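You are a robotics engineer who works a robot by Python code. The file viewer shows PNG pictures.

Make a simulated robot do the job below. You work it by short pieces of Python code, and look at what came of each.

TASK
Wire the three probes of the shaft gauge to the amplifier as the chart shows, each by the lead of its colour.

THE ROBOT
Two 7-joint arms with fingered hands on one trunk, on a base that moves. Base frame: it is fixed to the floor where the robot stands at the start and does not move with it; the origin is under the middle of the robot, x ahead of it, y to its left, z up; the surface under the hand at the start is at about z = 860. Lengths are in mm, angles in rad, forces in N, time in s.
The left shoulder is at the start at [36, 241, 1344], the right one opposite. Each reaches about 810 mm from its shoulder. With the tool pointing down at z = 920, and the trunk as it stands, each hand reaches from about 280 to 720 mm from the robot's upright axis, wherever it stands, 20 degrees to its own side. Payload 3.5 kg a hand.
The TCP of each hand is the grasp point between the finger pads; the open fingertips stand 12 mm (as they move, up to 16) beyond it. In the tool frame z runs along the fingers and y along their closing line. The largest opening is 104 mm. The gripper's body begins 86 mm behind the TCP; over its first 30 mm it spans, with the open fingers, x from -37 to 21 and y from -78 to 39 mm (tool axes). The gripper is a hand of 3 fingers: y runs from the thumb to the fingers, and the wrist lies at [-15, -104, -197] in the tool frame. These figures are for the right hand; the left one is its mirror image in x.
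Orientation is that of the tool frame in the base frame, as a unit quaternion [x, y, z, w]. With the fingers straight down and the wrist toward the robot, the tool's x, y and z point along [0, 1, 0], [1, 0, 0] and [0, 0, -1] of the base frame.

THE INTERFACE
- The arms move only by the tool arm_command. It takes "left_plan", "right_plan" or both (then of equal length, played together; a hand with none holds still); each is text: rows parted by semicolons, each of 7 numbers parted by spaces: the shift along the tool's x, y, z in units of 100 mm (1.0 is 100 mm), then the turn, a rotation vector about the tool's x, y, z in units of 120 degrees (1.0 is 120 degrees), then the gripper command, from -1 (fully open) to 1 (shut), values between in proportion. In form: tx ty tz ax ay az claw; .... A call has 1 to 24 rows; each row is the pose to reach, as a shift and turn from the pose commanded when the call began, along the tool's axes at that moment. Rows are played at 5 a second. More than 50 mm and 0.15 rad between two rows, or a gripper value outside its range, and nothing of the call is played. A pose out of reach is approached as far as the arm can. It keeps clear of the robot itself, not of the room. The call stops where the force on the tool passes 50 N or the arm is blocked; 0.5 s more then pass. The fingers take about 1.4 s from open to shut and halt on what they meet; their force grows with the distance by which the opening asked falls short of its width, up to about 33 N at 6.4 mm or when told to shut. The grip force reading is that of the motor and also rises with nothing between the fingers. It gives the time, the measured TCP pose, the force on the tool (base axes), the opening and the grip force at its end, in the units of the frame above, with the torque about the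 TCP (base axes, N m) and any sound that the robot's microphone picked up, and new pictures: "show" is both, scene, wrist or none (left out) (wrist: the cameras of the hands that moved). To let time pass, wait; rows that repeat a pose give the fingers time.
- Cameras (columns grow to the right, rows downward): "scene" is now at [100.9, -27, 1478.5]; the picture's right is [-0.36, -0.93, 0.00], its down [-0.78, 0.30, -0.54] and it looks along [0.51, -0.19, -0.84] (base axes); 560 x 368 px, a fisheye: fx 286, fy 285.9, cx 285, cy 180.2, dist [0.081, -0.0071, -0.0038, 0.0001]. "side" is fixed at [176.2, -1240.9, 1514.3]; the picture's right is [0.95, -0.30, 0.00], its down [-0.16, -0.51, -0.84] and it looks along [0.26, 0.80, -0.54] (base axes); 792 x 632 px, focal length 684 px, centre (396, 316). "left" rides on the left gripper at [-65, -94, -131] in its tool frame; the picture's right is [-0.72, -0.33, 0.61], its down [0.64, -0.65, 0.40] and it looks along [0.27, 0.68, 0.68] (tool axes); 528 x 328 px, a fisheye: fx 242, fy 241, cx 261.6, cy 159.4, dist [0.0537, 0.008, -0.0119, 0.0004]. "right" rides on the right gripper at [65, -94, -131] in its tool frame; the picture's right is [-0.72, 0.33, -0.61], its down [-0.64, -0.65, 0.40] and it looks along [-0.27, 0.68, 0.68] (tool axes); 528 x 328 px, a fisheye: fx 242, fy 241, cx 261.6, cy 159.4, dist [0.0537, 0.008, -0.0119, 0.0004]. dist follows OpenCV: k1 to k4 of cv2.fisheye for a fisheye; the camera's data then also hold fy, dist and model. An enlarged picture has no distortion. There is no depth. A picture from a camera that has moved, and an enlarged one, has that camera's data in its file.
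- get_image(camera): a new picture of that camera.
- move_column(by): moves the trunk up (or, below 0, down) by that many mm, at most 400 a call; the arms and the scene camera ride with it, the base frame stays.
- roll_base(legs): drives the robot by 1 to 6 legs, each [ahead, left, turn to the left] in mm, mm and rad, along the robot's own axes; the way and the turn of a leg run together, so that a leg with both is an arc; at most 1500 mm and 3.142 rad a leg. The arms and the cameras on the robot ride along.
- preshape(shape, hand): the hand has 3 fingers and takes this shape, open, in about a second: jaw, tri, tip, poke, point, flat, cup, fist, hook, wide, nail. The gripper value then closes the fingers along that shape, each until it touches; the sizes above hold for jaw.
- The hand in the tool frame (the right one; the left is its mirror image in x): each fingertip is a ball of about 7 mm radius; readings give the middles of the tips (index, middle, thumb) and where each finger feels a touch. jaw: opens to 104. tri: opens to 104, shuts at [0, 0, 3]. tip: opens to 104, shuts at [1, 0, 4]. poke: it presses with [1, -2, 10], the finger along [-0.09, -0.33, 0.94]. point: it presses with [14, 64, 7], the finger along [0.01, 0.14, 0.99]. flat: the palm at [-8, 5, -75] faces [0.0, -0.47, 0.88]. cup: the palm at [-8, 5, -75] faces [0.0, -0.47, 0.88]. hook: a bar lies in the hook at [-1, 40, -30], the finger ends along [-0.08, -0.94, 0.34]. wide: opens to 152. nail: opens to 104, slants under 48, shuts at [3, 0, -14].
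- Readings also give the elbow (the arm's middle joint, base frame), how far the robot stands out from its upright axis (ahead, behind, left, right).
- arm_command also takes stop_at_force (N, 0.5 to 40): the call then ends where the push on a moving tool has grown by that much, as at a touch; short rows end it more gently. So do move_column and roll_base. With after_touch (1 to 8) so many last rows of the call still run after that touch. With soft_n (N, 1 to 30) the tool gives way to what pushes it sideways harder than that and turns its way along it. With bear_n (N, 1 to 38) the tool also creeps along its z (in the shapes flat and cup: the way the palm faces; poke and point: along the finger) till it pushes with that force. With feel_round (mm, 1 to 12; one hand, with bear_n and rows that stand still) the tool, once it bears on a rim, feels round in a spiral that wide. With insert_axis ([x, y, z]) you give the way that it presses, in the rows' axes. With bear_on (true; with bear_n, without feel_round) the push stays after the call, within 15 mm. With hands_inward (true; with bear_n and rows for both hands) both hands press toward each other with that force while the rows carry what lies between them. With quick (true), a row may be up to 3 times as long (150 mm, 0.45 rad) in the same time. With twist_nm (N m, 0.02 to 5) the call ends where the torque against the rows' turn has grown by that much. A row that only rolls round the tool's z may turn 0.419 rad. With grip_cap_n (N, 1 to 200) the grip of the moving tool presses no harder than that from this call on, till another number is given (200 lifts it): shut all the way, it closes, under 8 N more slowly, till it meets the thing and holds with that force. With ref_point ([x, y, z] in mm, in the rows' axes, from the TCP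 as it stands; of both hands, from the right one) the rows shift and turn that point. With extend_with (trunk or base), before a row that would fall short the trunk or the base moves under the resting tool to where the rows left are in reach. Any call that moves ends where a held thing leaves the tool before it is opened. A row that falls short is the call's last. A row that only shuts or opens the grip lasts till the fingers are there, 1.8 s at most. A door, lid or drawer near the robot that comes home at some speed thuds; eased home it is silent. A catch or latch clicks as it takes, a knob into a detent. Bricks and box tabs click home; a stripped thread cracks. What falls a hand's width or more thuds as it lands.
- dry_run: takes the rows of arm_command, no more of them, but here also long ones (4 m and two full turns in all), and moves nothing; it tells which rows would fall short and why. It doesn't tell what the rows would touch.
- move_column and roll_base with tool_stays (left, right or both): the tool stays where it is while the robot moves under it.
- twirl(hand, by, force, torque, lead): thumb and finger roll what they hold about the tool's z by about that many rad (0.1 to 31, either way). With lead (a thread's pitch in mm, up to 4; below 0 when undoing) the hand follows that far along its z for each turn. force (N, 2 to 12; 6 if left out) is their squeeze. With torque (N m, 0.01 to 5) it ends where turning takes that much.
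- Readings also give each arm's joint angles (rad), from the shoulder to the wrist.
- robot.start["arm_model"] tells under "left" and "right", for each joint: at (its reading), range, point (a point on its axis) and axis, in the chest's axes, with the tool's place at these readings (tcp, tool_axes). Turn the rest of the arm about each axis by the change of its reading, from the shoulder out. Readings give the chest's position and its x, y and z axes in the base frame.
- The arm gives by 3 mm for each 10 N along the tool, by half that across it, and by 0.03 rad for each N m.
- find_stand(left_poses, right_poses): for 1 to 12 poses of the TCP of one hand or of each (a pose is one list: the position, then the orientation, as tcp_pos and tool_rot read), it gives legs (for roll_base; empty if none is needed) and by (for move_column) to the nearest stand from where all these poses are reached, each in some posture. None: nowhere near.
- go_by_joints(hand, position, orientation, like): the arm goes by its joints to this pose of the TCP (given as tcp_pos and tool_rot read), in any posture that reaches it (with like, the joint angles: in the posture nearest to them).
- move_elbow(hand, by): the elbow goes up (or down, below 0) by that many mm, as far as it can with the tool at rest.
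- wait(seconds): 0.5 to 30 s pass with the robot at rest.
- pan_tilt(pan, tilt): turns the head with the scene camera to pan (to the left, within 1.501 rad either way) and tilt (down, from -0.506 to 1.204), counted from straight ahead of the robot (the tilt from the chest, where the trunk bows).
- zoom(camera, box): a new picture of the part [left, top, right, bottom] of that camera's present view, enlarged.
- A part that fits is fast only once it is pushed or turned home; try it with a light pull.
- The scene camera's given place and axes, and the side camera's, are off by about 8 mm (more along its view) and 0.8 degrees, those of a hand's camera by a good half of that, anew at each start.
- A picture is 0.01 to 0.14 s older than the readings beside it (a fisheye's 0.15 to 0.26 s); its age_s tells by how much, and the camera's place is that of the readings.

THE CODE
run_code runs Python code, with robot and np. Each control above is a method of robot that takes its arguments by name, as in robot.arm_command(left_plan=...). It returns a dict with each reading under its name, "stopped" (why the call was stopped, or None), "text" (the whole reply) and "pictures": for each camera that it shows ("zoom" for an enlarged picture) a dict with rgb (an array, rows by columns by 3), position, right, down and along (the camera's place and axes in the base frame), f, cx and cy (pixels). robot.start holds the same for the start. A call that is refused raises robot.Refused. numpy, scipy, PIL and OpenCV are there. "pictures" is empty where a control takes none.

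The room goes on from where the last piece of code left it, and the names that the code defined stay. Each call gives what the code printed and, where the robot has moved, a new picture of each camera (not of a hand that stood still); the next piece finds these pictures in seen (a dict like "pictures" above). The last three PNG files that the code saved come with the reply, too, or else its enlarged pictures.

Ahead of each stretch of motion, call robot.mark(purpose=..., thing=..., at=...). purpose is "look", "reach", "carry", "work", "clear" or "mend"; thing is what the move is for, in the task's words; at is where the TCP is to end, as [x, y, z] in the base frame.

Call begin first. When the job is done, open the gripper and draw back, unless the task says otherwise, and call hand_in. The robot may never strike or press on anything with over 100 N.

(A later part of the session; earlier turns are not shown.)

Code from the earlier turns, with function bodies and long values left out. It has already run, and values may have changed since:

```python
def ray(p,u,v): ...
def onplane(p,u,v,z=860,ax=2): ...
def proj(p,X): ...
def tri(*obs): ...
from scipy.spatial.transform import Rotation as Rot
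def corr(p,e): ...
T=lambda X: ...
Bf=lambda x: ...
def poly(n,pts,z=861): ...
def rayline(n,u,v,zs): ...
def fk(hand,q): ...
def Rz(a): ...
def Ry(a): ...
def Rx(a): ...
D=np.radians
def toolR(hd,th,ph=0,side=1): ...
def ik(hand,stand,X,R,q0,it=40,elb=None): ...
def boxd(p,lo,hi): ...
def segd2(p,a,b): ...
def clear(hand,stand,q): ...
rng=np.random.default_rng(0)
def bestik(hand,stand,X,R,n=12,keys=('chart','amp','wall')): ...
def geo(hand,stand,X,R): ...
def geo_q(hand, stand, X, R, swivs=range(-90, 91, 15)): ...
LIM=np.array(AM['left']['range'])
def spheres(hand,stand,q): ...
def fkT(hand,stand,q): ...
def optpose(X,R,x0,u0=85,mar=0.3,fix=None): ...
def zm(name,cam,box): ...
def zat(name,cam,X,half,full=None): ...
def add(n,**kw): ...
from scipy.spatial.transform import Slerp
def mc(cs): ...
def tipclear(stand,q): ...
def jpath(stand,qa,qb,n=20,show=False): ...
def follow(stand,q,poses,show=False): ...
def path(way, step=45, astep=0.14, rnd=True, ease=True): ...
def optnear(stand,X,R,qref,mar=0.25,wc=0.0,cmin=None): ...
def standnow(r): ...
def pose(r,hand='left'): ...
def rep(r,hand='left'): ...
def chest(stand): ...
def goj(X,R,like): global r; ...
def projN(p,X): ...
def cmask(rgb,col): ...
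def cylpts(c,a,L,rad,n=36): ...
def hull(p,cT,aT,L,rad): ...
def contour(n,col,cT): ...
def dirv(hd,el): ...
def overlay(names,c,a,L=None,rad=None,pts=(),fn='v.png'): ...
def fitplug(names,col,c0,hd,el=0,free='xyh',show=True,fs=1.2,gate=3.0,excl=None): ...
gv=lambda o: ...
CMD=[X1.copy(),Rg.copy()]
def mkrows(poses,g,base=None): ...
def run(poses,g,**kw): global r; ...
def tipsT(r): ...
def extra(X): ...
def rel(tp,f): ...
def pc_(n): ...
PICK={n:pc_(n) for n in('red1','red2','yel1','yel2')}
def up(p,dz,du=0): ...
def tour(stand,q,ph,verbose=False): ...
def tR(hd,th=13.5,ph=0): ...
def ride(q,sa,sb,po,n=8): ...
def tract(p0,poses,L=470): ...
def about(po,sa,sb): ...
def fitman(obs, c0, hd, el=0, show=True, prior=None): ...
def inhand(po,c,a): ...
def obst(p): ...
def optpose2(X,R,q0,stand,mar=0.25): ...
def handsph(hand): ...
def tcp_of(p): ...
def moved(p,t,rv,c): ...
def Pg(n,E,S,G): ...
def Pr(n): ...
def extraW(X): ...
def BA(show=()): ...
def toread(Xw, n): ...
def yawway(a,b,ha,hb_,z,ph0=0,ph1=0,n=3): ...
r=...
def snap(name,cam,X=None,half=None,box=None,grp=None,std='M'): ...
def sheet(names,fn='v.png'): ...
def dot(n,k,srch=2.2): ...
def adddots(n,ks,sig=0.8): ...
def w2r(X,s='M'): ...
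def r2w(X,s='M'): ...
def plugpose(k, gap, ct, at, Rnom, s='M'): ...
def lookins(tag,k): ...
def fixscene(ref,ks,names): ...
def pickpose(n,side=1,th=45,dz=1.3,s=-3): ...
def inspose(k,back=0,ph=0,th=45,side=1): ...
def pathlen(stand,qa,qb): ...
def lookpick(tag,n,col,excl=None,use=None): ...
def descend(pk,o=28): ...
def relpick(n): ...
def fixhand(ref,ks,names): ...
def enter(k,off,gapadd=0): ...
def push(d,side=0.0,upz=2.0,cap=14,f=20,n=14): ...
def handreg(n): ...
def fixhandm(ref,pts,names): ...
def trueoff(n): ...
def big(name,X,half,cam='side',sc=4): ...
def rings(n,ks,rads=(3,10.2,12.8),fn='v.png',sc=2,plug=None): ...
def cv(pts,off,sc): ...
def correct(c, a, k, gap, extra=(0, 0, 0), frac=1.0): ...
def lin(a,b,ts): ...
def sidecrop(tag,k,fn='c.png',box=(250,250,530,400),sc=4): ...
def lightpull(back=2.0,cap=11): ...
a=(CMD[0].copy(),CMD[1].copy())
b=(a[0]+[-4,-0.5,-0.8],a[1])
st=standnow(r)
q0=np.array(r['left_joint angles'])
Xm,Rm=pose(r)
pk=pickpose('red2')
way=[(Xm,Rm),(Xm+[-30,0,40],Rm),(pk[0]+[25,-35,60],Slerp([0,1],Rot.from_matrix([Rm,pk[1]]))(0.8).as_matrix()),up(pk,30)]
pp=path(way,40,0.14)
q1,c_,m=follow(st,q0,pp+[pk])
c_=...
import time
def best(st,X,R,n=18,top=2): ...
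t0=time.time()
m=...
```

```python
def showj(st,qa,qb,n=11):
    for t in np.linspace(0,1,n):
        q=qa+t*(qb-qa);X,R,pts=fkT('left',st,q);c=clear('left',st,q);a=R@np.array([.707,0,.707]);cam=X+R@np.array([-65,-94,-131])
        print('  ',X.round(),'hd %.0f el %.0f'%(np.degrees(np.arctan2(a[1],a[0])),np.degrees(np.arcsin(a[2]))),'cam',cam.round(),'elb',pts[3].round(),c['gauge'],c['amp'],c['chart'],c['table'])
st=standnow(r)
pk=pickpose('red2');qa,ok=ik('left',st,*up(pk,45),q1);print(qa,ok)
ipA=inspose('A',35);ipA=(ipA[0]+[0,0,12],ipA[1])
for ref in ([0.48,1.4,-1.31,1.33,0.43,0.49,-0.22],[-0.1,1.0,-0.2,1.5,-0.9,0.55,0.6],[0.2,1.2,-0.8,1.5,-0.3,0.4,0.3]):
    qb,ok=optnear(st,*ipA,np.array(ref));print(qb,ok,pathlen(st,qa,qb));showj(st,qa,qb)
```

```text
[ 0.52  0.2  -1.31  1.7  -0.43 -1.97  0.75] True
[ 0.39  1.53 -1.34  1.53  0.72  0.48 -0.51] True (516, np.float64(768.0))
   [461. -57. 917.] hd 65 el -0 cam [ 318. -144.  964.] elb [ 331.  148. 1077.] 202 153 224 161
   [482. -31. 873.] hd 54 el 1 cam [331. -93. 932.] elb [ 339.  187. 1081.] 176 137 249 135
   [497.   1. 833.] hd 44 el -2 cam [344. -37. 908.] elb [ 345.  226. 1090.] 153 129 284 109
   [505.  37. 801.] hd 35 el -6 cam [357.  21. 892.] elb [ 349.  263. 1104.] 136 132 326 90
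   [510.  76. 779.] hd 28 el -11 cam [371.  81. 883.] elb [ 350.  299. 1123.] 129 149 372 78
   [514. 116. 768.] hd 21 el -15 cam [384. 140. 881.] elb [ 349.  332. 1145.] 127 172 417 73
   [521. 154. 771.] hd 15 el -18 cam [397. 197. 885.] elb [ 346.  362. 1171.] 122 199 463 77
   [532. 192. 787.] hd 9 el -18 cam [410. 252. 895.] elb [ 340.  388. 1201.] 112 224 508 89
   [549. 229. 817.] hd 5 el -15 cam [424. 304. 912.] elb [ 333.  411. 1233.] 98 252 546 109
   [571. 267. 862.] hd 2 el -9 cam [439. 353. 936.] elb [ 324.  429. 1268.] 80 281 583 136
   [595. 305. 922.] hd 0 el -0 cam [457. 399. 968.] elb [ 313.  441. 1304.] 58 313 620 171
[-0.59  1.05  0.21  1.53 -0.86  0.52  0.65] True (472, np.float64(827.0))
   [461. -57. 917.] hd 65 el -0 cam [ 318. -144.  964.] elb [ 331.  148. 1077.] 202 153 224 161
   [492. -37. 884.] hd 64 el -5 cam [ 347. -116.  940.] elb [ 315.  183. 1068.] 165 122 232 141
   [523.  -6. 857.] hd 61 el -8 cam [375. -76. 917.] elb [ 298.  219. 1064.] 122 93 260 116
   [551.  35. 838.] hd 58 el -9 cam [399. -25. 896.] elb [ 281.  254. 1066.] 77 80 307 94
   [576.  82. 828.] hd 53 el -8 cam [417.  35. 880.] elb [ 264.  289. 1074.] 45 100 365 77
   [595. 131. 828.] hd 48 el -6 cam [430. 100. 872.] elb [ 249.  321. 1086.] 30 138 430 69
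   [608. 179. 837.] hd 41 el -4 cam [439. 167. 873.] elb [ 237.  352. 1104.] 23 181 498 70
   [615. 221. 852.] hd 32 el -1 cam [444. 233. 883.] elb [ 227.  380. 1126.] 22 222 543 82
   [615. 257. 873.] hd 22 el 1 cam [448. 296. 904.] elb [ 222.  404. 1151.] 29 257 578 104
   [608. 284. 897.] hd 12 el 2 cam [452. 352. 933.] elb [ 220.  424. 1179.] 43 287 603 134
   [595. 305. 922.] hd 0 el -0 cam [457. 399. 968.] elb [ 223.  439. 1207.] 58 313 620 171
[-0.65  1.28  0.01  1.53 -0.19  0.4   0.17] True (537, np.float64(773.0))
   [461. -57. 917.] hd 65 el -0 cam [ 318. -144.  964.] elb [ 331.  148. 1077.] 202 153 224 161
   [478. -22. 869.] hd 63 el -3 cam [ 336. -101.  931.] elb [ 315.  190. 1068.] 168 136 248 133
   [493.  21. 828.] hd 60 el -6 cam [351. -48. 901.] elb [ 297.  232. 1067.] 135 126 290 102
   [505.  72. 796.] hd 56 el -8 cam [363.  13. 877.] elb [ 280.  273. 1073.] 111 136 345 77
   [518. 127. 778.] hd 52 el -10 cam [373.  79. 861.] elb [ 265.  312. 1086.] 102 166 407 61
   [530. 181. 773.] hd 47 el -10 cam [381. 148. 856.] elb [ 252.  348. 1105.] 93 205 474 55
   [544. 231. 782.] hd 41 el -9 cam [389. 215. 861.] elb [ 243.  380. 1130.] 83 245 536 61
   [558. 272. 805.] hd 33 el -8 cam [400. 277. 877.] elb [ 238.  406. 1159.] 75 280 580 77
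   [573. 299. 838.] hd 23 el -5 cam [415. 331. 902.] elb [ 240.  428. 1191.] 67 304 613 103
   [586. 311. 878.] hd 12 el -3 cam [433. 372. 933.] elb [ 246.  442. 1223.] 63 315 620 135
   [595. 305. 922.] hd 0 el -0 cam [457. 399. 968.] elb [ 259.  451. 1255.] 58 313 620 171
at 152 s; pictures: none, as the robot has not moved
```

```python
def hp(X,hd,ph=0,th=45): return (np.array(X,float),toolR(D(hd),D(th),D(ph),1))
def fol(st,q,pp,every=2):
    cs=[];mm=9;bad=0;dq=0
    for i,(X,R) in enumerate(pp):
        q2,ok=ik('left',st,X,R,q);dq=max(dq,np.abs(q2-q).max());q=q2;c=clear('left',st,q);cs.append(c);m=np.minimum(q-LIM[:,0],LIM[:,1]-q).min();mm=min(mm,m);bad+=not ok
        if every and (i%every==0 or i==len(pp)-1): print('    ',ok,X.round(),q,fkT('left',st,q)[2][3].round())
    print('  n',len(pp),'bad',bad,'margin',round(mm,2),'maxdq',round(dq,2),mc(cs),q);return q
pk=pickpose('red2')
for ph in (30,):
    ip=inspose('A',15,ph)
    print('to A',ph)
    qA=fol(st,q1,path([pk,(pk[0]+[0,5,55],pk[1]),hp([490,190,945],10,ph),(ip[0]+[-30,-10,14],ip[1]),ip],40,0.14)+[inspose('A',-3,ph)])
    y2=pickpose('yel2');ia=inspose('A',0,ph)
    print('to yel2 ccw')
    qy=fol(st,qA,path([ia,(ia[0]+[-35,0,40],ia[1]),hp([480,380,960],70,ph/2),hp([390,410,935],140,0),up(y2,30)],45,0.16)+[y2])
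    ib=inspose('B',15,20)
    print('to B')
    qB=fol(st,qy,path([y2,up(y2,50),hp([400,350,945],120),hp([480,250,945],50,10),(ib[0]+[-30,0,14],ib[1]),ib],45,0.16)+[inspose('B',-3,20)])
    y1=pickpose('yel1');ia=inspose('B',0,20)
    print('to yel1')
    qy=fol(st,qB,path([ia,(ia[0]+[-35,0,40],ia[1]),hp([480,320,960],70,10),hp([390,430,935],140,0),up(y1,30)],45,0.16)+[y1])
    i3=inspose('s3',15,0)
    print('to s3')
    q3=fol(st,qy,path([y1,up(y1,50),hp([380,300,950],120),hp([430,50,950],50,0),(i3[0]+[-30,10,14],i3[1]),i3],45,0.16)+[inspose('s3',-3,0)])
```

```text
to A 30
     True [461. -56. 892.] [ 0.64  0.22 -1.49  1.62 -0.25 -1.95  0.95] [ 356.  143. 1093.]
     True [465. -16. 928.] [ 0.46  0.36 -1.26  1.9  -0.44 -1.93  0.6 ] [ 330.  198. 1077.]
     True [471.  37. 934.] [ 0.46  0.62 -1.29  2.12 -0.31 -1.79  0.44] [ 344.  270. 1104.]
     True [479.  99. 938.] [ 0.46  0.93 -1.31  2.28 -0.18 -1.56  0.3 ] [ 349.  346. 1158.]
     True [489. 156. 941.] [ 0.49  1.22 -1.34  2.34 -0.05 -1.25  0.13] [ 342.  402. 1226.]
     True [515. 216. 939.] [ 0.51  1.45 -1.36  2.26  0.02 -0.87 -0.  ] [ 324.  433. 1286.]
     True [568. 274. 927.] [ 0.53  1.53 -1.35  1.99  0.1  -0.47 -0.14] [ 317.  440. 1308.]
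     True [615. 304. 909.] [ 0.6   1.46 -1.37  1.73  0.35 -0.27 -0.43] [ 327.  432. 1292.]
     True [633. 304. 909.] [ 0.68  1.43 -1.41  1.67  0.53 -0.26 -0.6 ] [ 335.  427. 1286.]
  n 16 bad 0 margin 0.05 maxdq 0.26 {'chart': 219, 'amp': 151, 'wall': 267, 'gauge': 20, 'table': 141} [ 0.68  1.43 -1.41  1.67  0.53 -0.26 -0.6 ]
to yel2 ccw
     True [616. 304. 926.] [ 0.64  1.5  -1.38  1.78  0.44 -0.29 -0.51] [ 324.  436. 1303.]
     True [576. 317. 950.] [ 0.59  1.63 -1.41  1.99  0.06 -0.45  0.04] [ 304.  448. 1334.]
     True [549. 334. 953.] [ 0.6   1.64 -1.47  2.1  -0.07 -0.71  0.43] [ 301.  449. 1337.]
     True [520. 354. 956.] [ 0.59  1.65 -1.51  2.18 -0.07 -0.95  0.7 ] [ 299.  450. 1337.]
     True [492. 371. 957.] [ 0.6   1.64 -1.53  2.22  0.01 -1.15  0.93] [ 300.  450. 1335.]
     True [466. 384. 955.] [ 0.6   1.59 -1.54  2.23  0.11 -1.38  1.15] [ 307.  446. 1322.]
     True [443. 392. 950.] [ 0.61  1.51 -1.53  2.2   0.24 -1.59  1.36] [ 318.  439. 1301.]
     True [420. 400. 943.] [ 0.61  1.45 -1.51  2.13  0.42 -1.74  1.59] [ 326.  432. 1287.]
     True [400. 407. 937.] [ 0.6   1.42 -1.48  2.04  0.61 -1.8   1.8 ] [ 331.  427. 1278.]
     True [380. 414. 926.] [ 0.59  1.4  -1.44  1.91  0.84 -1.79  1.95] [ 333.  425. 1274.]
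     True [364. 420. 913.] [ 0.58  1.38 -1.41  1.73  1.07 -1.74  2.04] [ 335.  423. 1270.]
     True [353. 425. 903.] [ 0.55  1.37 -1.39  1.59  1.24 -1.69  2.08] [ 334.  422. 1267.]
     True [353. 425. 873.] [ 0.53  1.29 -1.41  1.48  1.22 -1.64  2.06] [ 339.  412. 1245.]
  n 24 bad 0 margin 0.2 maxdq 0.31 {'chart': 557, 'amp': 304, 'wall': 285, 'gauge': 38, 'table': 122} [ 0.53  1.29 -1.41  1.48  1.22 -1.64  2.06]
to B
     True [353. 425. 894.] [ 0.55  1.35 -1.4   1.56  1.24 -1.68  2.07] [ 336.  420. 1261.]
     True [362. 410. 926.] [ 0.59  1.4  -1.39  1.78  1.11 -1.78  2.07] [ 334.  425. 1276.]
     True [375. 390. 933.] [ 0.61  1.37 -1.42  1.95  0.89 -1.87  2.02] [ 338.  420. 1268.]
     True [388. 369. 939.] [ 0.62  1.34 -1.48  2.1   0.65 -1.93  1.92] [ 341.  416. 1260.]
     True [404. 346. 943.] [ 0.63  1.31 -1.55  2.21  0.4  -1.96  1.77] [ 344.  411. 1252.]
     True [422. 323. 945.] [ 0.66  1.29 -1.62  2.28  0.19 -1.92  1.55] [ 346.  409. 1249.]
     True [442. 298. 945.] [ 0.68  1.3  -1.69  2.32 -0.   -1.8   1.33] [ 345.  411. 1252.]
     True [462. 273. 945.] [ 0.71  1.35 -1.74  2.34 -0.15 -1.6   1.12] [ 341.  417. 1264.]
     True [485. 251. 943.] [ 0.75  1.41 -1.77  2.33 -0.24 -1.31  0.92] [ 333.  426. 1280.]
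     True [520. 229. 937.] [ 0.81  1.43 -1.76  2.24 -0.25 -1.02  0.68] [ 334.  427. 1286.]
     True [556. 210. 929.] [ 0.89  1.43 -1.75  2.1  -0.18 -0.69  0.4 ] [ 339.  425. 1289.]
     True [596. 195. 919.] [ 1.    1.37 -1.79  1.91  0.02 -0.4   0.06] [ 354.  414. 1285.]
     True [633. 195. 909.] [ 1.07  1.29 -1.82  1.75  0.13 -0.32 -0.01] [ 372.  398. 1277.]
  n 25 bad 0 margin 0.05 maxdq 0.18 {'chart': 506, 'amp': 195, 'wall': 267, 'gauge': 20, 'table': 143} [ 1.07  1.29 -1.82  1.75  0.13 -0.32 -0.01]
to yel1
     True [616. 195. 926.] [ 1.09  1.35 -1.83  1.87  0.15 -0.37 -0.04] [ 361.  410. 1288.]
     True [576. 216. 950.] [ 1.02  1.48 -1.79  2.09 -0.02 -0.58  0.21] [ 333.  431. 1304.]
     True [549. 245. 954.] [ 0.95  1.49 -1.79  2.2  -0.13 -0.88  0.53] [ 328.  434. 1304.]
     True [520. 277. 956.] [ 0.91  1.5  -1.81  2.27 -0.13 -1.15  0.78] [ 325.  435. 1303.]
     True [492. 308. 957.] [ 0.88  1.5  -1.81  2.3  -0.06 -1.36  1.01] [ 324.  436. 1302.]
     True [466. 337. 955.] [ 0.86  1.47 -1.81  2.29  0.06 -1.56  1.23] [ 329.  432. 1296.]
     True [443. 366. 950.] [ 0.85  1.44 -1.79  2.23  0.23 -1.7   1.45] [ 334.  428. 1289.]
     True [420. 394. 943.] [ 0.83  1.43 -1.76  2.14  0.42 -1.75  1.66] [ 335.  427. 1288.]
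     True [399. 418. 936.] [ 0.82  1.44 -1.73  2.03  0.63 -1.75  1.83] [ 334.  428. 1289.]
     True [379. 440. 926.] [ 0.81  1.44 -1.7   1.87  0.86 -1.7   1.94] [ 333.  429. 1290.]
     True [363. 454. 912.] [ 0.79  1.43 -1.69  1.67  1.1  -1.63  1.99] [ 335.  427. 1286.]
     True [351. 464. 902.] [ 0.76  1.41 -1.68  1.5   1.29 -1.58  1.99] [ 336.  425. 1281.]
     True [351. 464. 872.] [ 0.73  1.33 -1.7   1.39  1.3  -1.51  1.98] [ 345.  413. 1260.]
  n 24 bad 0 margin 0.21 maxdq 0.23 {'chart': 508, 'amp': 198, 'wall': 285, 'gauge': 38, 'table': 122} [ 0.73  1.33 -1.7   1.39  1.3  -1.51  1.98]
to s3
     True [351. 464. 894.] [ 0.76  1.39 -1.69  1.47  1.29 -1.56  1.99] [ 339.  422. 1276.]
     True [357. 433. 927.] [ 0.82  1.45 -1.67  1.75  1.15 -1.7   2.05] [ 334.  428. 1291.]
     True [364. 391. 935.] [ 0.84  1.39 -1.69  1.97  0.95 -1.82  2.08] [ 344.  420. 1280.]
     True [372. 346. 942.] [ 0.85  1.29 -1.73  2.14  0.76 -1.97  2.06] [ 359.  403. 1260.]
     True [381. 294. 948.] [ 1.28  1.04 -2.28  2.26  0.75 -1.97  2.19] [ 420.  345. 1266.]
     True [392. 239. 950.] [ 1.39  0.74 -2.48  2.31  0.76 -1.98  2.27] [ 462.  263. 1267.]
     False [405. 176. 950.] [ 1.43  0.48 -2.54  2.31  0.73 -1.98  2.23] [ 477.  187. 1267.]
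     False [418. 114. 950.] [ 1.44  0.33 -2.54  2.3   0.6  -1.98  2.06] [ 476.  141. 1267.]
     True [439.  52. 948.] [ 1.44  0.27 -2.54  2.26  0.38 -1.93  1.81] [ 473.  123. 1267.]
     True [479. -24. 942.] [ 1.52  0.21 -2.53  2.12  0.24 -1.66  1.58] [ 475.  105. 1290.]
     True [526. -95. 933.] [ 1.57  0.19 -2.53  1.92  0.11 -1.31  1.42] [ 475.   98. 1304.]
     True [ 570. -160.  925.] [ 1.57  0.18 -2.53  1.66 -0.09 -0.89  1.34] [ 475.   95. 1305.]
     True [ 615. -194.  909.] [ 1.5   0.11 -2.51  1.35 -0.12 -0.66  1.35] [ 466.   76. 1284.]
     True [ 633. -194.  909.] [ 1.49  0.12 -2.5   1.28 -0.13 -0.59  1.37] [ 465.   77. 1281.]
  n 26 bad 4 margin 0.03 maxdq 0.33 {'chart': 150, 'amp': 21, 'wall': 268, 'gauge': 132, 'table': 143} [ 1.49  0.12 -2.5   1.28 -0.13 -0.59  1.37]
at 152 s; pictures: none, as the robot has not moved
```

```python
PICK['red2']=(np.array([462.2,-56.0,868.]),D(65.6))
Xe=pose(r)[0]+[0.5,0,0];R=CMD[1].copy()
robot.mark(purpose="clear",thing="red plug in channel 4",at=Bf(Xe+[-30,0,40]).round().tolist())
run([(Xe,R)]*3,gv(28))
pk=pickpose('red2')
way=[(Xe,R),(Xe+[-28,0,42],R),(pk[0]+[25,-35,58],Slerp([0,1],Rot.from_matrix([R,pk[1]]))(0.8).as_matrix()),up(pk,30)]
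pp=path(way,36,0.13);print(len(pp))
d=robot.dry_run(left_plan=mkrows(pp,gv(28)))['text'];print(d)
sidecrop('r1k','s4')
if d.startswith('every') and r['left_opening']>22:
    robot.mark(purpose="reach",thing="red lead's second plug",at=Bf(pk[0]).round().tolist())
    run(pp,gv(28))
    f=lookpick('r2a','red2','red');relpick('red2')
```

```text
t 153.1 stopped None X [ 635.4 -251.4  909.7] F [-0.4  0.1 -0.3] tq [0.   0.   0.03] open 26.1 grip 0.0
   q [1.11, 0.164, -1.702, 1.044, 0.225, -0.508, 0.291] elbow [ 437.   91. 1190.] tips [[-0.4, 19.9, 4.2], [7.7, -4.1, -55.5], [2.0, -20.7, 3.8]]
   > left_mean force: [-0.36, 0.01, 0.22]
   > left joints allow a turn about the tool's z of: [0.175, -1.396]
   err [ 1.04  0.97 -0.7 ] [ 0.05 -0.16 -0.29]
12
every row is in reach
left fingertips at the last pose, as now bent (base frame): [[419.0, -244.0, 900.0], [376.0, -251.0, 947.0], [391.0, -214.0, 902.0]]
t 156.0 stopped None X [460.8 -56.1 903.3] F [ 0.5 -0.1 -0.2] tq [-0.01 -0.02  0.  ] open 29.5 grip 0.1
   q [0.721, 0.23, -1.569, 1.662, -0.148, -2.002, 1.018] elbow [ 373.  138. 1104.] tips [[-0.2, 20.6, 3.9], [9.0, -3.7, -47.8], [-0.7, -22.4, 3.2]]
   > left joints allow a turn about the tool's z of: [2.793, 0.0]
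   err [0.28 2.31 0.96] [0.06 0.09 0.16]
fit [462.4, -56.17, 868.0] hd,el [64.5  0. ] L,r [28.0, 7.5] med 0.57 276
tips rel. plug (s from rear, lateral, up) [[13.9, -20.4, 32.4], [13.1, 22.6, 32.6]]
at 156 s; pictures: scene, left, side, c.png, v.png
```

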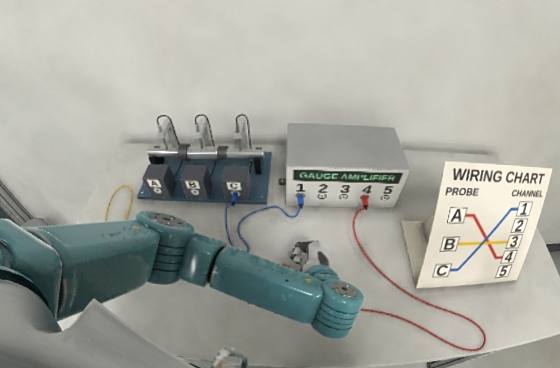

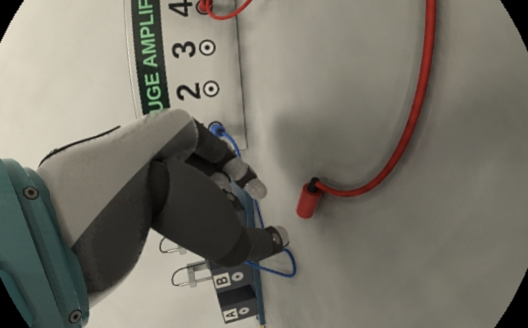

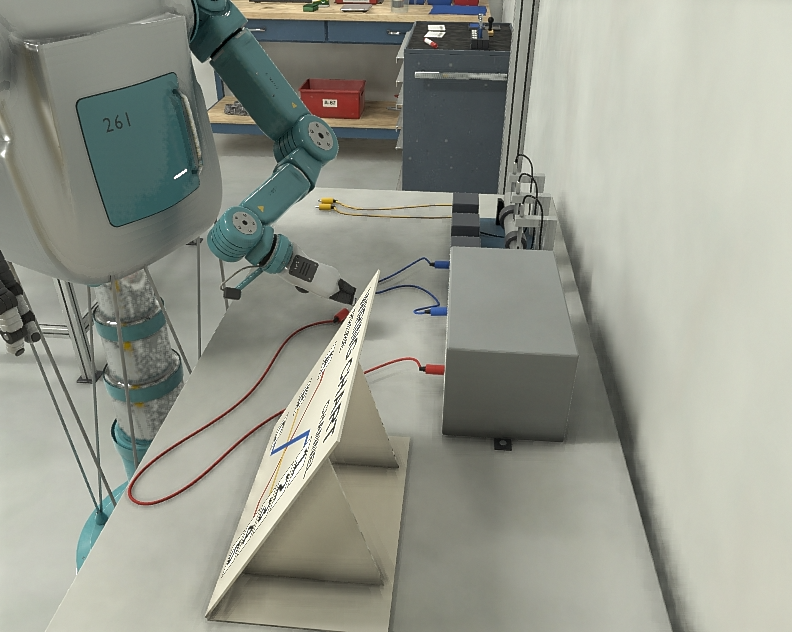

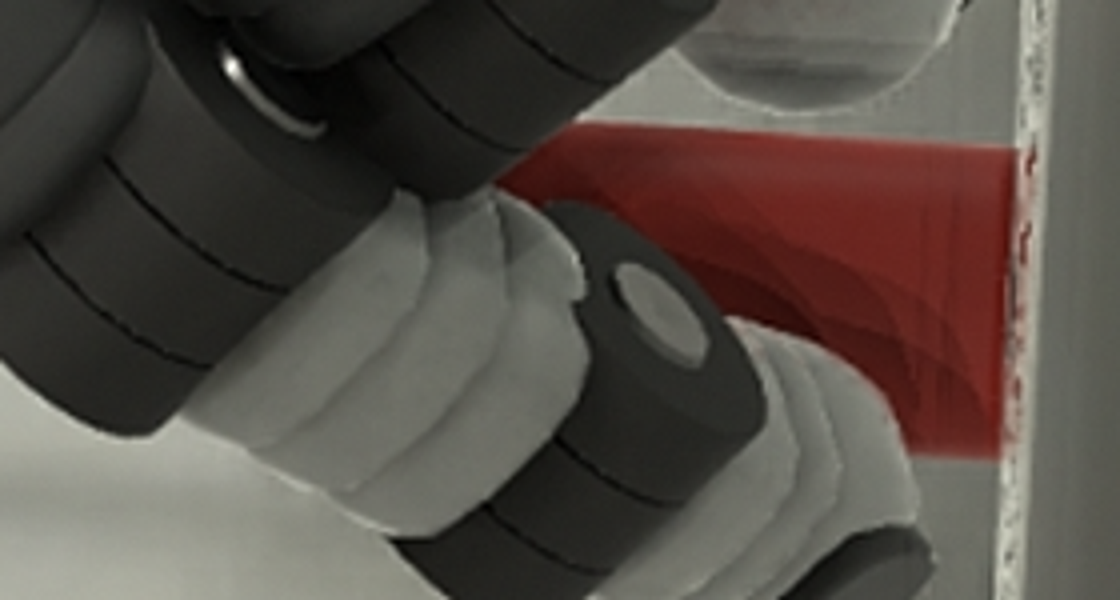

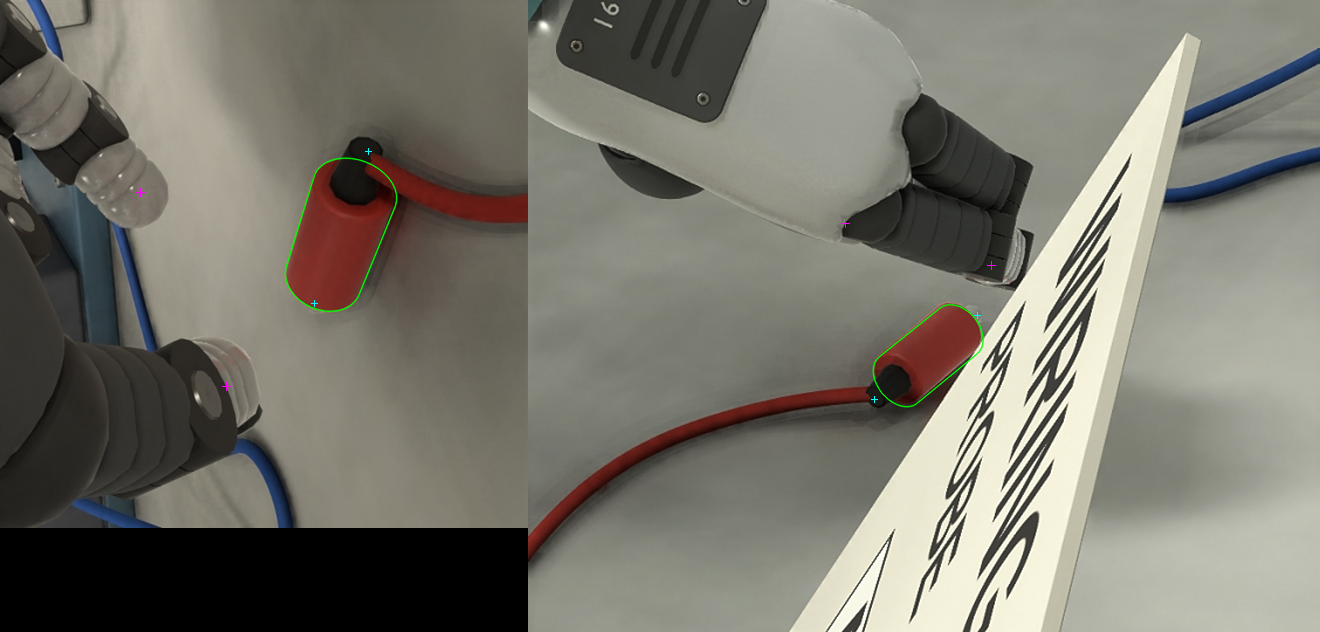

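```python
pk=pickpose('red2',s=-4);pk=(pk[0]+[0,-0.7,0],pk[1])
descend(pk,28);relpick('red2')
Xm=pose(r)[0]
if r['stopped'] and Xm[2]<873.5:
    run([(CMD[0].copy(),CMD[1].copy())],1,grip_cap_n=8)
    relpick('red2')
f=lookpick('r2b','red2','red')
ct,at=inhand(pose(r),w2r(f[:3]),dirv(f[3],0))
```

```text
t 159.3 stopped stopped in row 14 (left hand): the force on the tool changed by as much as was asked; the commanded pose now lies on the row's line, as far along as the tool got X [460.4 -59.7 870.1] F [0.6 0.  1.6] tq [-0.01  0.04  0.01] open 27.7 grip 0.0
   q [0.679, 0.197, -1.581, 1.534, -0.175, -1.913, 1.054] elbow [ 362.  129. 1097.] tips [[-0.2, 20.6, 3.9], [9.0, -3.7, -47.8], [0.9, -22.0, 2.6]]
   > left_touch: [-, -, [-3.2, -24.9, 12.4]]
   > left joints allow a turn about the tool's z of: [2.618, -0.698]
   > stopped in row 14 (left hand): the force on the tool changed by as much as was asked; the commanded pose now lies on the row's line, as far along as the tool got
   err [0.37 0.32 1.76] [0.06 0.09 0.16]
pinch centre (world) [460.9  -60.02 867.06] tips z [867.16 910.26 868.94]
tips rel. plug (s from rear, lateral, up) [[10.5, -21.6, -0.8], [10.3, 21.0, 0.9]]
t 160.0 stopped None X [460.6 -59.7 870.1] F [-0.1  1.1  1.4] tq [ 0.01  0.   -0.02] open 16.4 grip 0.0
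   q [0.679, 0.197, -1.581, 1.534, -0.176, -1.913, 1.054] elbow [ 362.  129. 1097.] tips [[-0.7, 16.8, 3.6], [9.0, -3.7, -47.8], [0.2, -15.8, 3.3]]
   > left_mean force: [-0.08, 0.05, 1.2]
   > left_touch: [[-2.6, 17.9, 12.6], -, [-2.6, -14.8, 9.7]]
   > left joints allow a turn about the tool's z of: [2.618, -0.698]
   err [0.18 0.08 0.  ] [0. 0. 0.]
tips rel. plug (s from rear, lateral, up) [[10.1, -17.9, -1.0], [10.5, 14.7, -0.1]]
fit [461.71, -60.04, 868.0] hd,el [40.9  0. ] L,r [28.0, 7.5] med 1.64 195
  in hand [-0.01  0.1   2.96] pitch 45.0 yaw 24.8
at 160 s; pictures: scene, left, side, v.png
```

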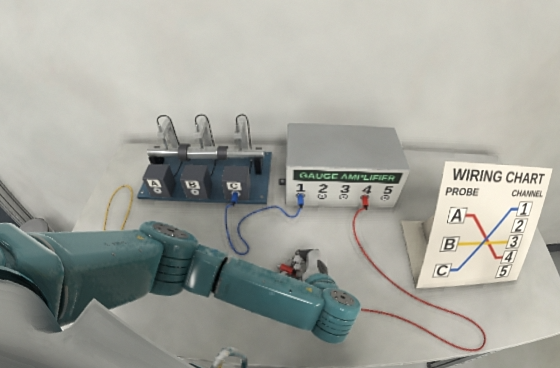

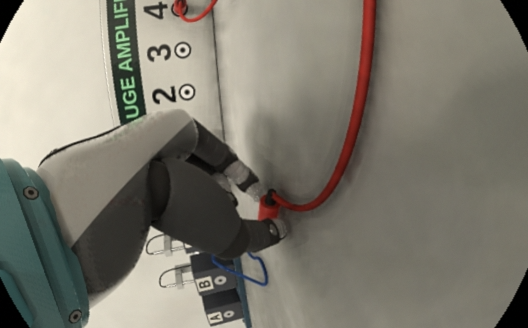

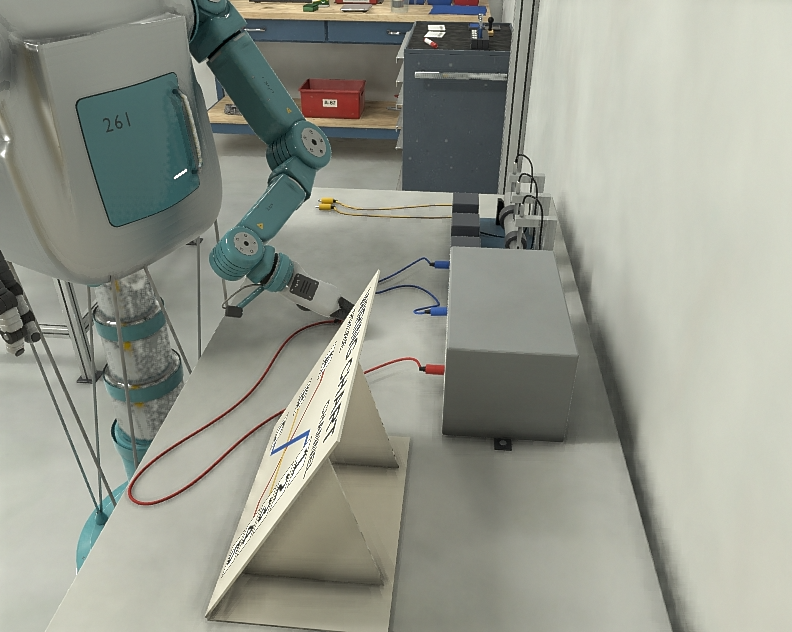

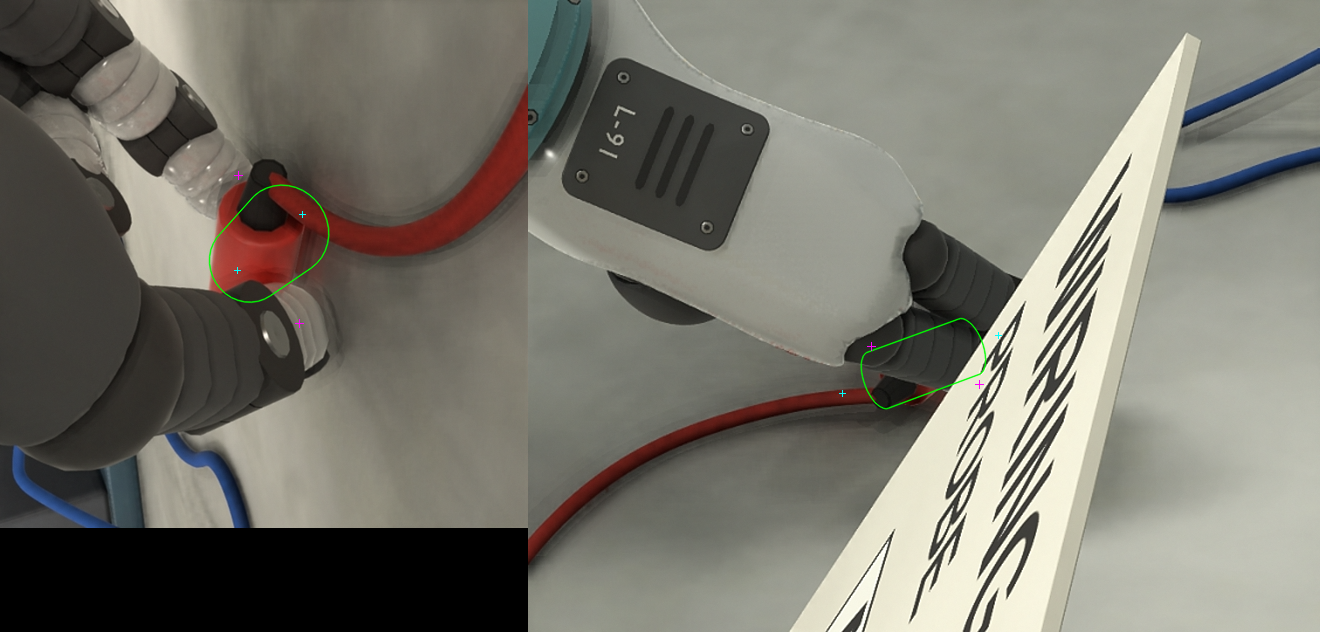

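```python
X,R=CMD[0].copy(),CMD[1].copy()
run([(X+[0,0,0.4],R)]*4,1,grip_cap_n=8)
relpick('red2')
snap('lr2c_p','left',(PICK['red2'][0]+pose(r)[0])/2,60);snap('m_r2c','scene',PICK['red2'][0],26)
c,h=PICK['red2'];overlay(['m_r2c','lr2c_p'],c,dirv(h,0),fn='v2.png')
ct,at=inhand(pose(r),w2r(c),dirv(h,0))
```

```text
t 161.4 stopped None X [460.4 -59.5 870.2] F [ 0.2 -0.   0.6] tq [ 0.   -0.01 -0.03] open 12.7 grip 4.3
   q [0.679, 0.197, -1.583, 1.536, -0.176, -1.913, 1.054] elbow [ 362.  129. 1097.] tips [[-0.7, 13.4, 4.1], [7.7, -3.4, -55.5], [-0.9, -11.7, 2.4]]
   > left_mean force: [0.25, 0.38, 1.89]
   > left_touch: [[-1.3, 9.0, 4.5], -, [-0.9, -6.1, 4.3]]
   > left joints allow a turn about the tool's z of: [2.618, -0.698]
   err [ 0.01  0.22 -0.3 ] [ 0.03  0.03 -0.1 ]
tips rel. plug (s from rear, lateral, up) [[10.5, -14.3, -1.2], [9.2, 10.8, -0.1]]
  in hand [ 2.61 -0.91  5.73] pitch 45.0 yaw 0.1
at 161 s; pictures: scene, side, v2.png
```

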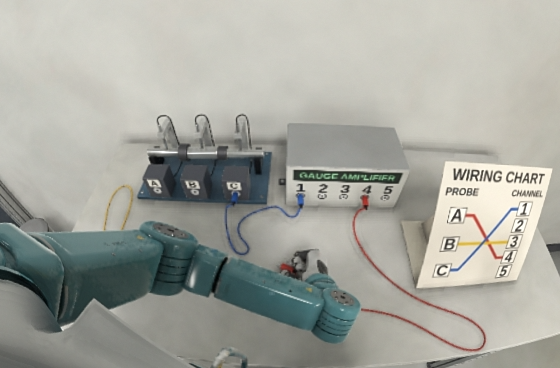

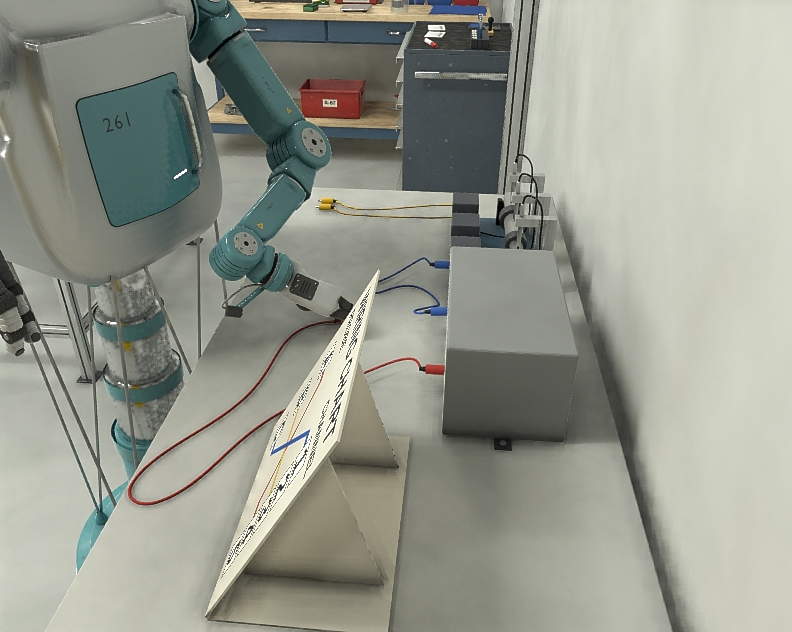

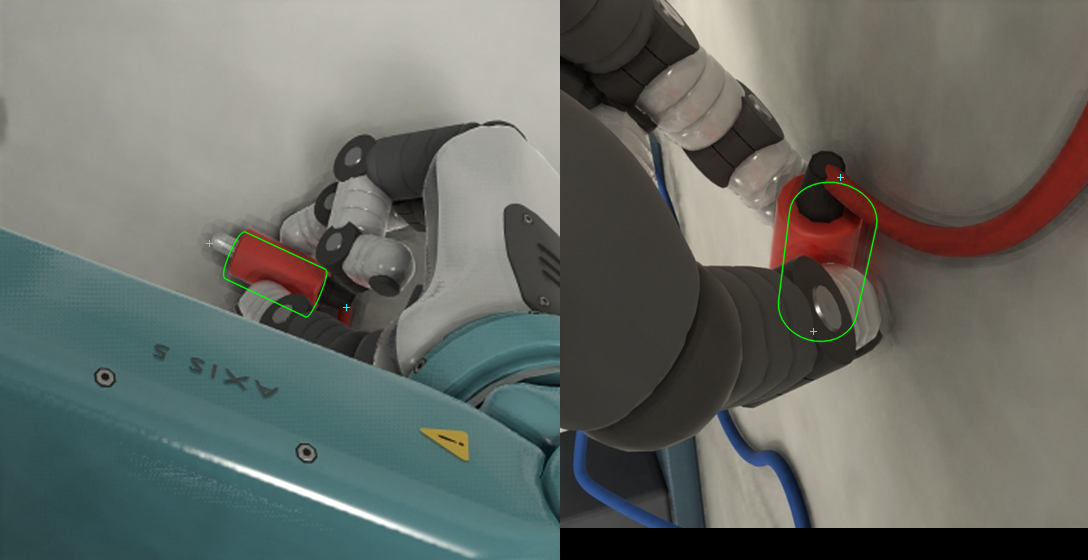

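```python
ct=np.array([2.0,0.0,4.0]);at=np.array([np.cos(D(45)),0,np.sin(D(45))])
X,R=CMD[0].copy(),CMD[1].copy()
tg=plugpose('A',14,ct,at,toolR(0,D(45),D(30),1))
way=[(X+[0,0,3],R),(X+[0,12,48],toolR(D(58),D(45),D(2),1)),hp([455,90,935],22,16),hp([480,225,938],5,28),(tg[0]+[-42,-8,14],tg[1]),tg]
pp=[way[0]]+path(way,34,0.12);print(len(pp))
q=fol(standnow(r),np.array(r['left_joint angles']),pp,3)
print(robot.dry_run(left_plan=mkrows(pp+[pp[-1]],1))['text'])
```

```text
18
     True [460. -60. 874.] [ 0.68  0.19 -1.58  1.53 -0.17 -1.91  1.05] [ 362.  131. 1099.]
     True [459. -22. 921.] [ 0.76  0.43 -1.64  1.94 -0.14 -1.92  0.87] [ 394.  194. 1124.]
     True [457.  48. 930.] [ 0.83  0.78 -1.79  2.24 -0.15 -1.68  0.7 ] [ 406.  287. 1171.]
     True [463. 131. 936.] [ 0.93  1.17 -1.95  2.38 -0.21 -1.28  0.48] [ 379.  380. 1244.]
     True [489. 227. 936.] [ 1.03  1.52 -2.01  2.29 -0.18 -0.79  0.17] [ 320.  438. 1308.]
     True [563. 292. 921.] [ 1.09  1.56 -1.96  1.96 -0.02 -0.38 -0.04] [ 314.  442. 1317.]
     True [609. 305. 907.] [ 1.11  1.47 -1.96  1.75  0.1  -0.26 -0.13] [ 336.  429. 1304.]
  n 18 bad 0 margin 0.04 maxdq 0.2 {'chart': 210, 'amp': 153, 'wall': 292, 'gauge': 45, 'table': 123} [ 1.11  1.47 -1.96  1.75  0.1  -0.26 -0.13]
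every row is in reach
left fingertips at the last pose, as now bent (base frame): [[680.0, 35.0, 899.0], [642.0, 40.0, 949.0], [688.0, 55.0, 912.0]]
at 161 s; pictures: scene, side
```

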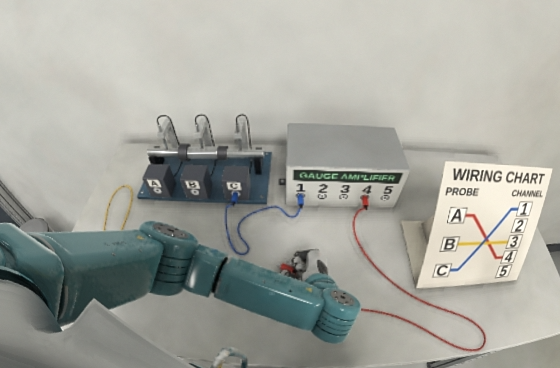

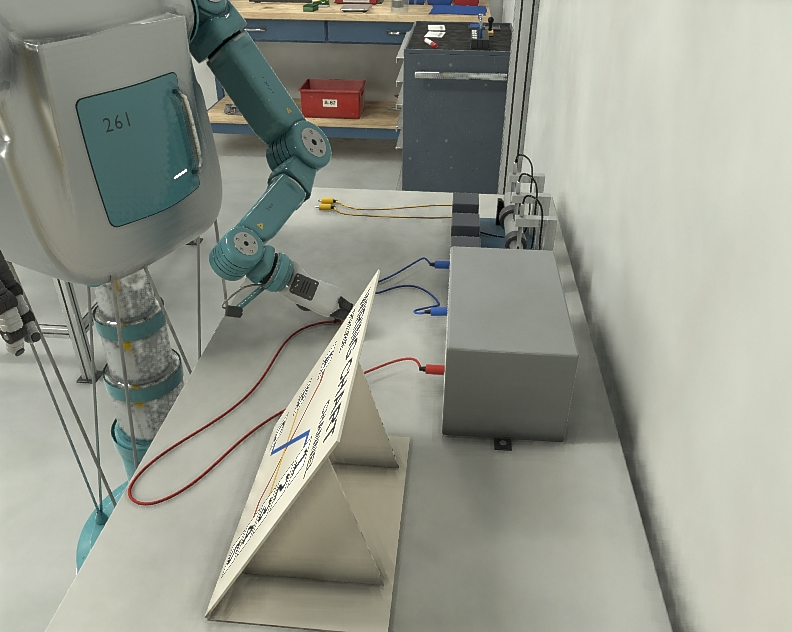

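```python
robot.mark(purpose="carry",thing="red lead's second plug to probe A",at=Bf(tg[0]).round().tolist())
run(pp+[pp[-1]],1,grip_cap_n=9)
lookins('r2d','A')
```

```text
t 165.6 stopped None X [611.6 302.6 907.4] F [ 0.7 -0.8 -0.5] tq [0.   0.02 0.  ] open 12.8 grip 4.4
   q [1.025, 1.47, -1.854, 1.747, 0.161, -0.26, -0.197] elbow [ 337.  427. 1304.] tips [[-1.4, 14.0, 4.1], [8.2, -3.2, -54.4], [1.1, -11.7, 1.6]]
   > left_touch: [[-1.3, 8.9, 4.1], -, [0.8, -5.9, 3.7]]
   > left joints allow a turn about the tool's z of: [0.0, 0.0]
   err [ 3.06 -2.49  0.49] [ 0.31  0.05 -0.49]
at 166 s; pictures: scene, left, side, v.png, v2.png
```

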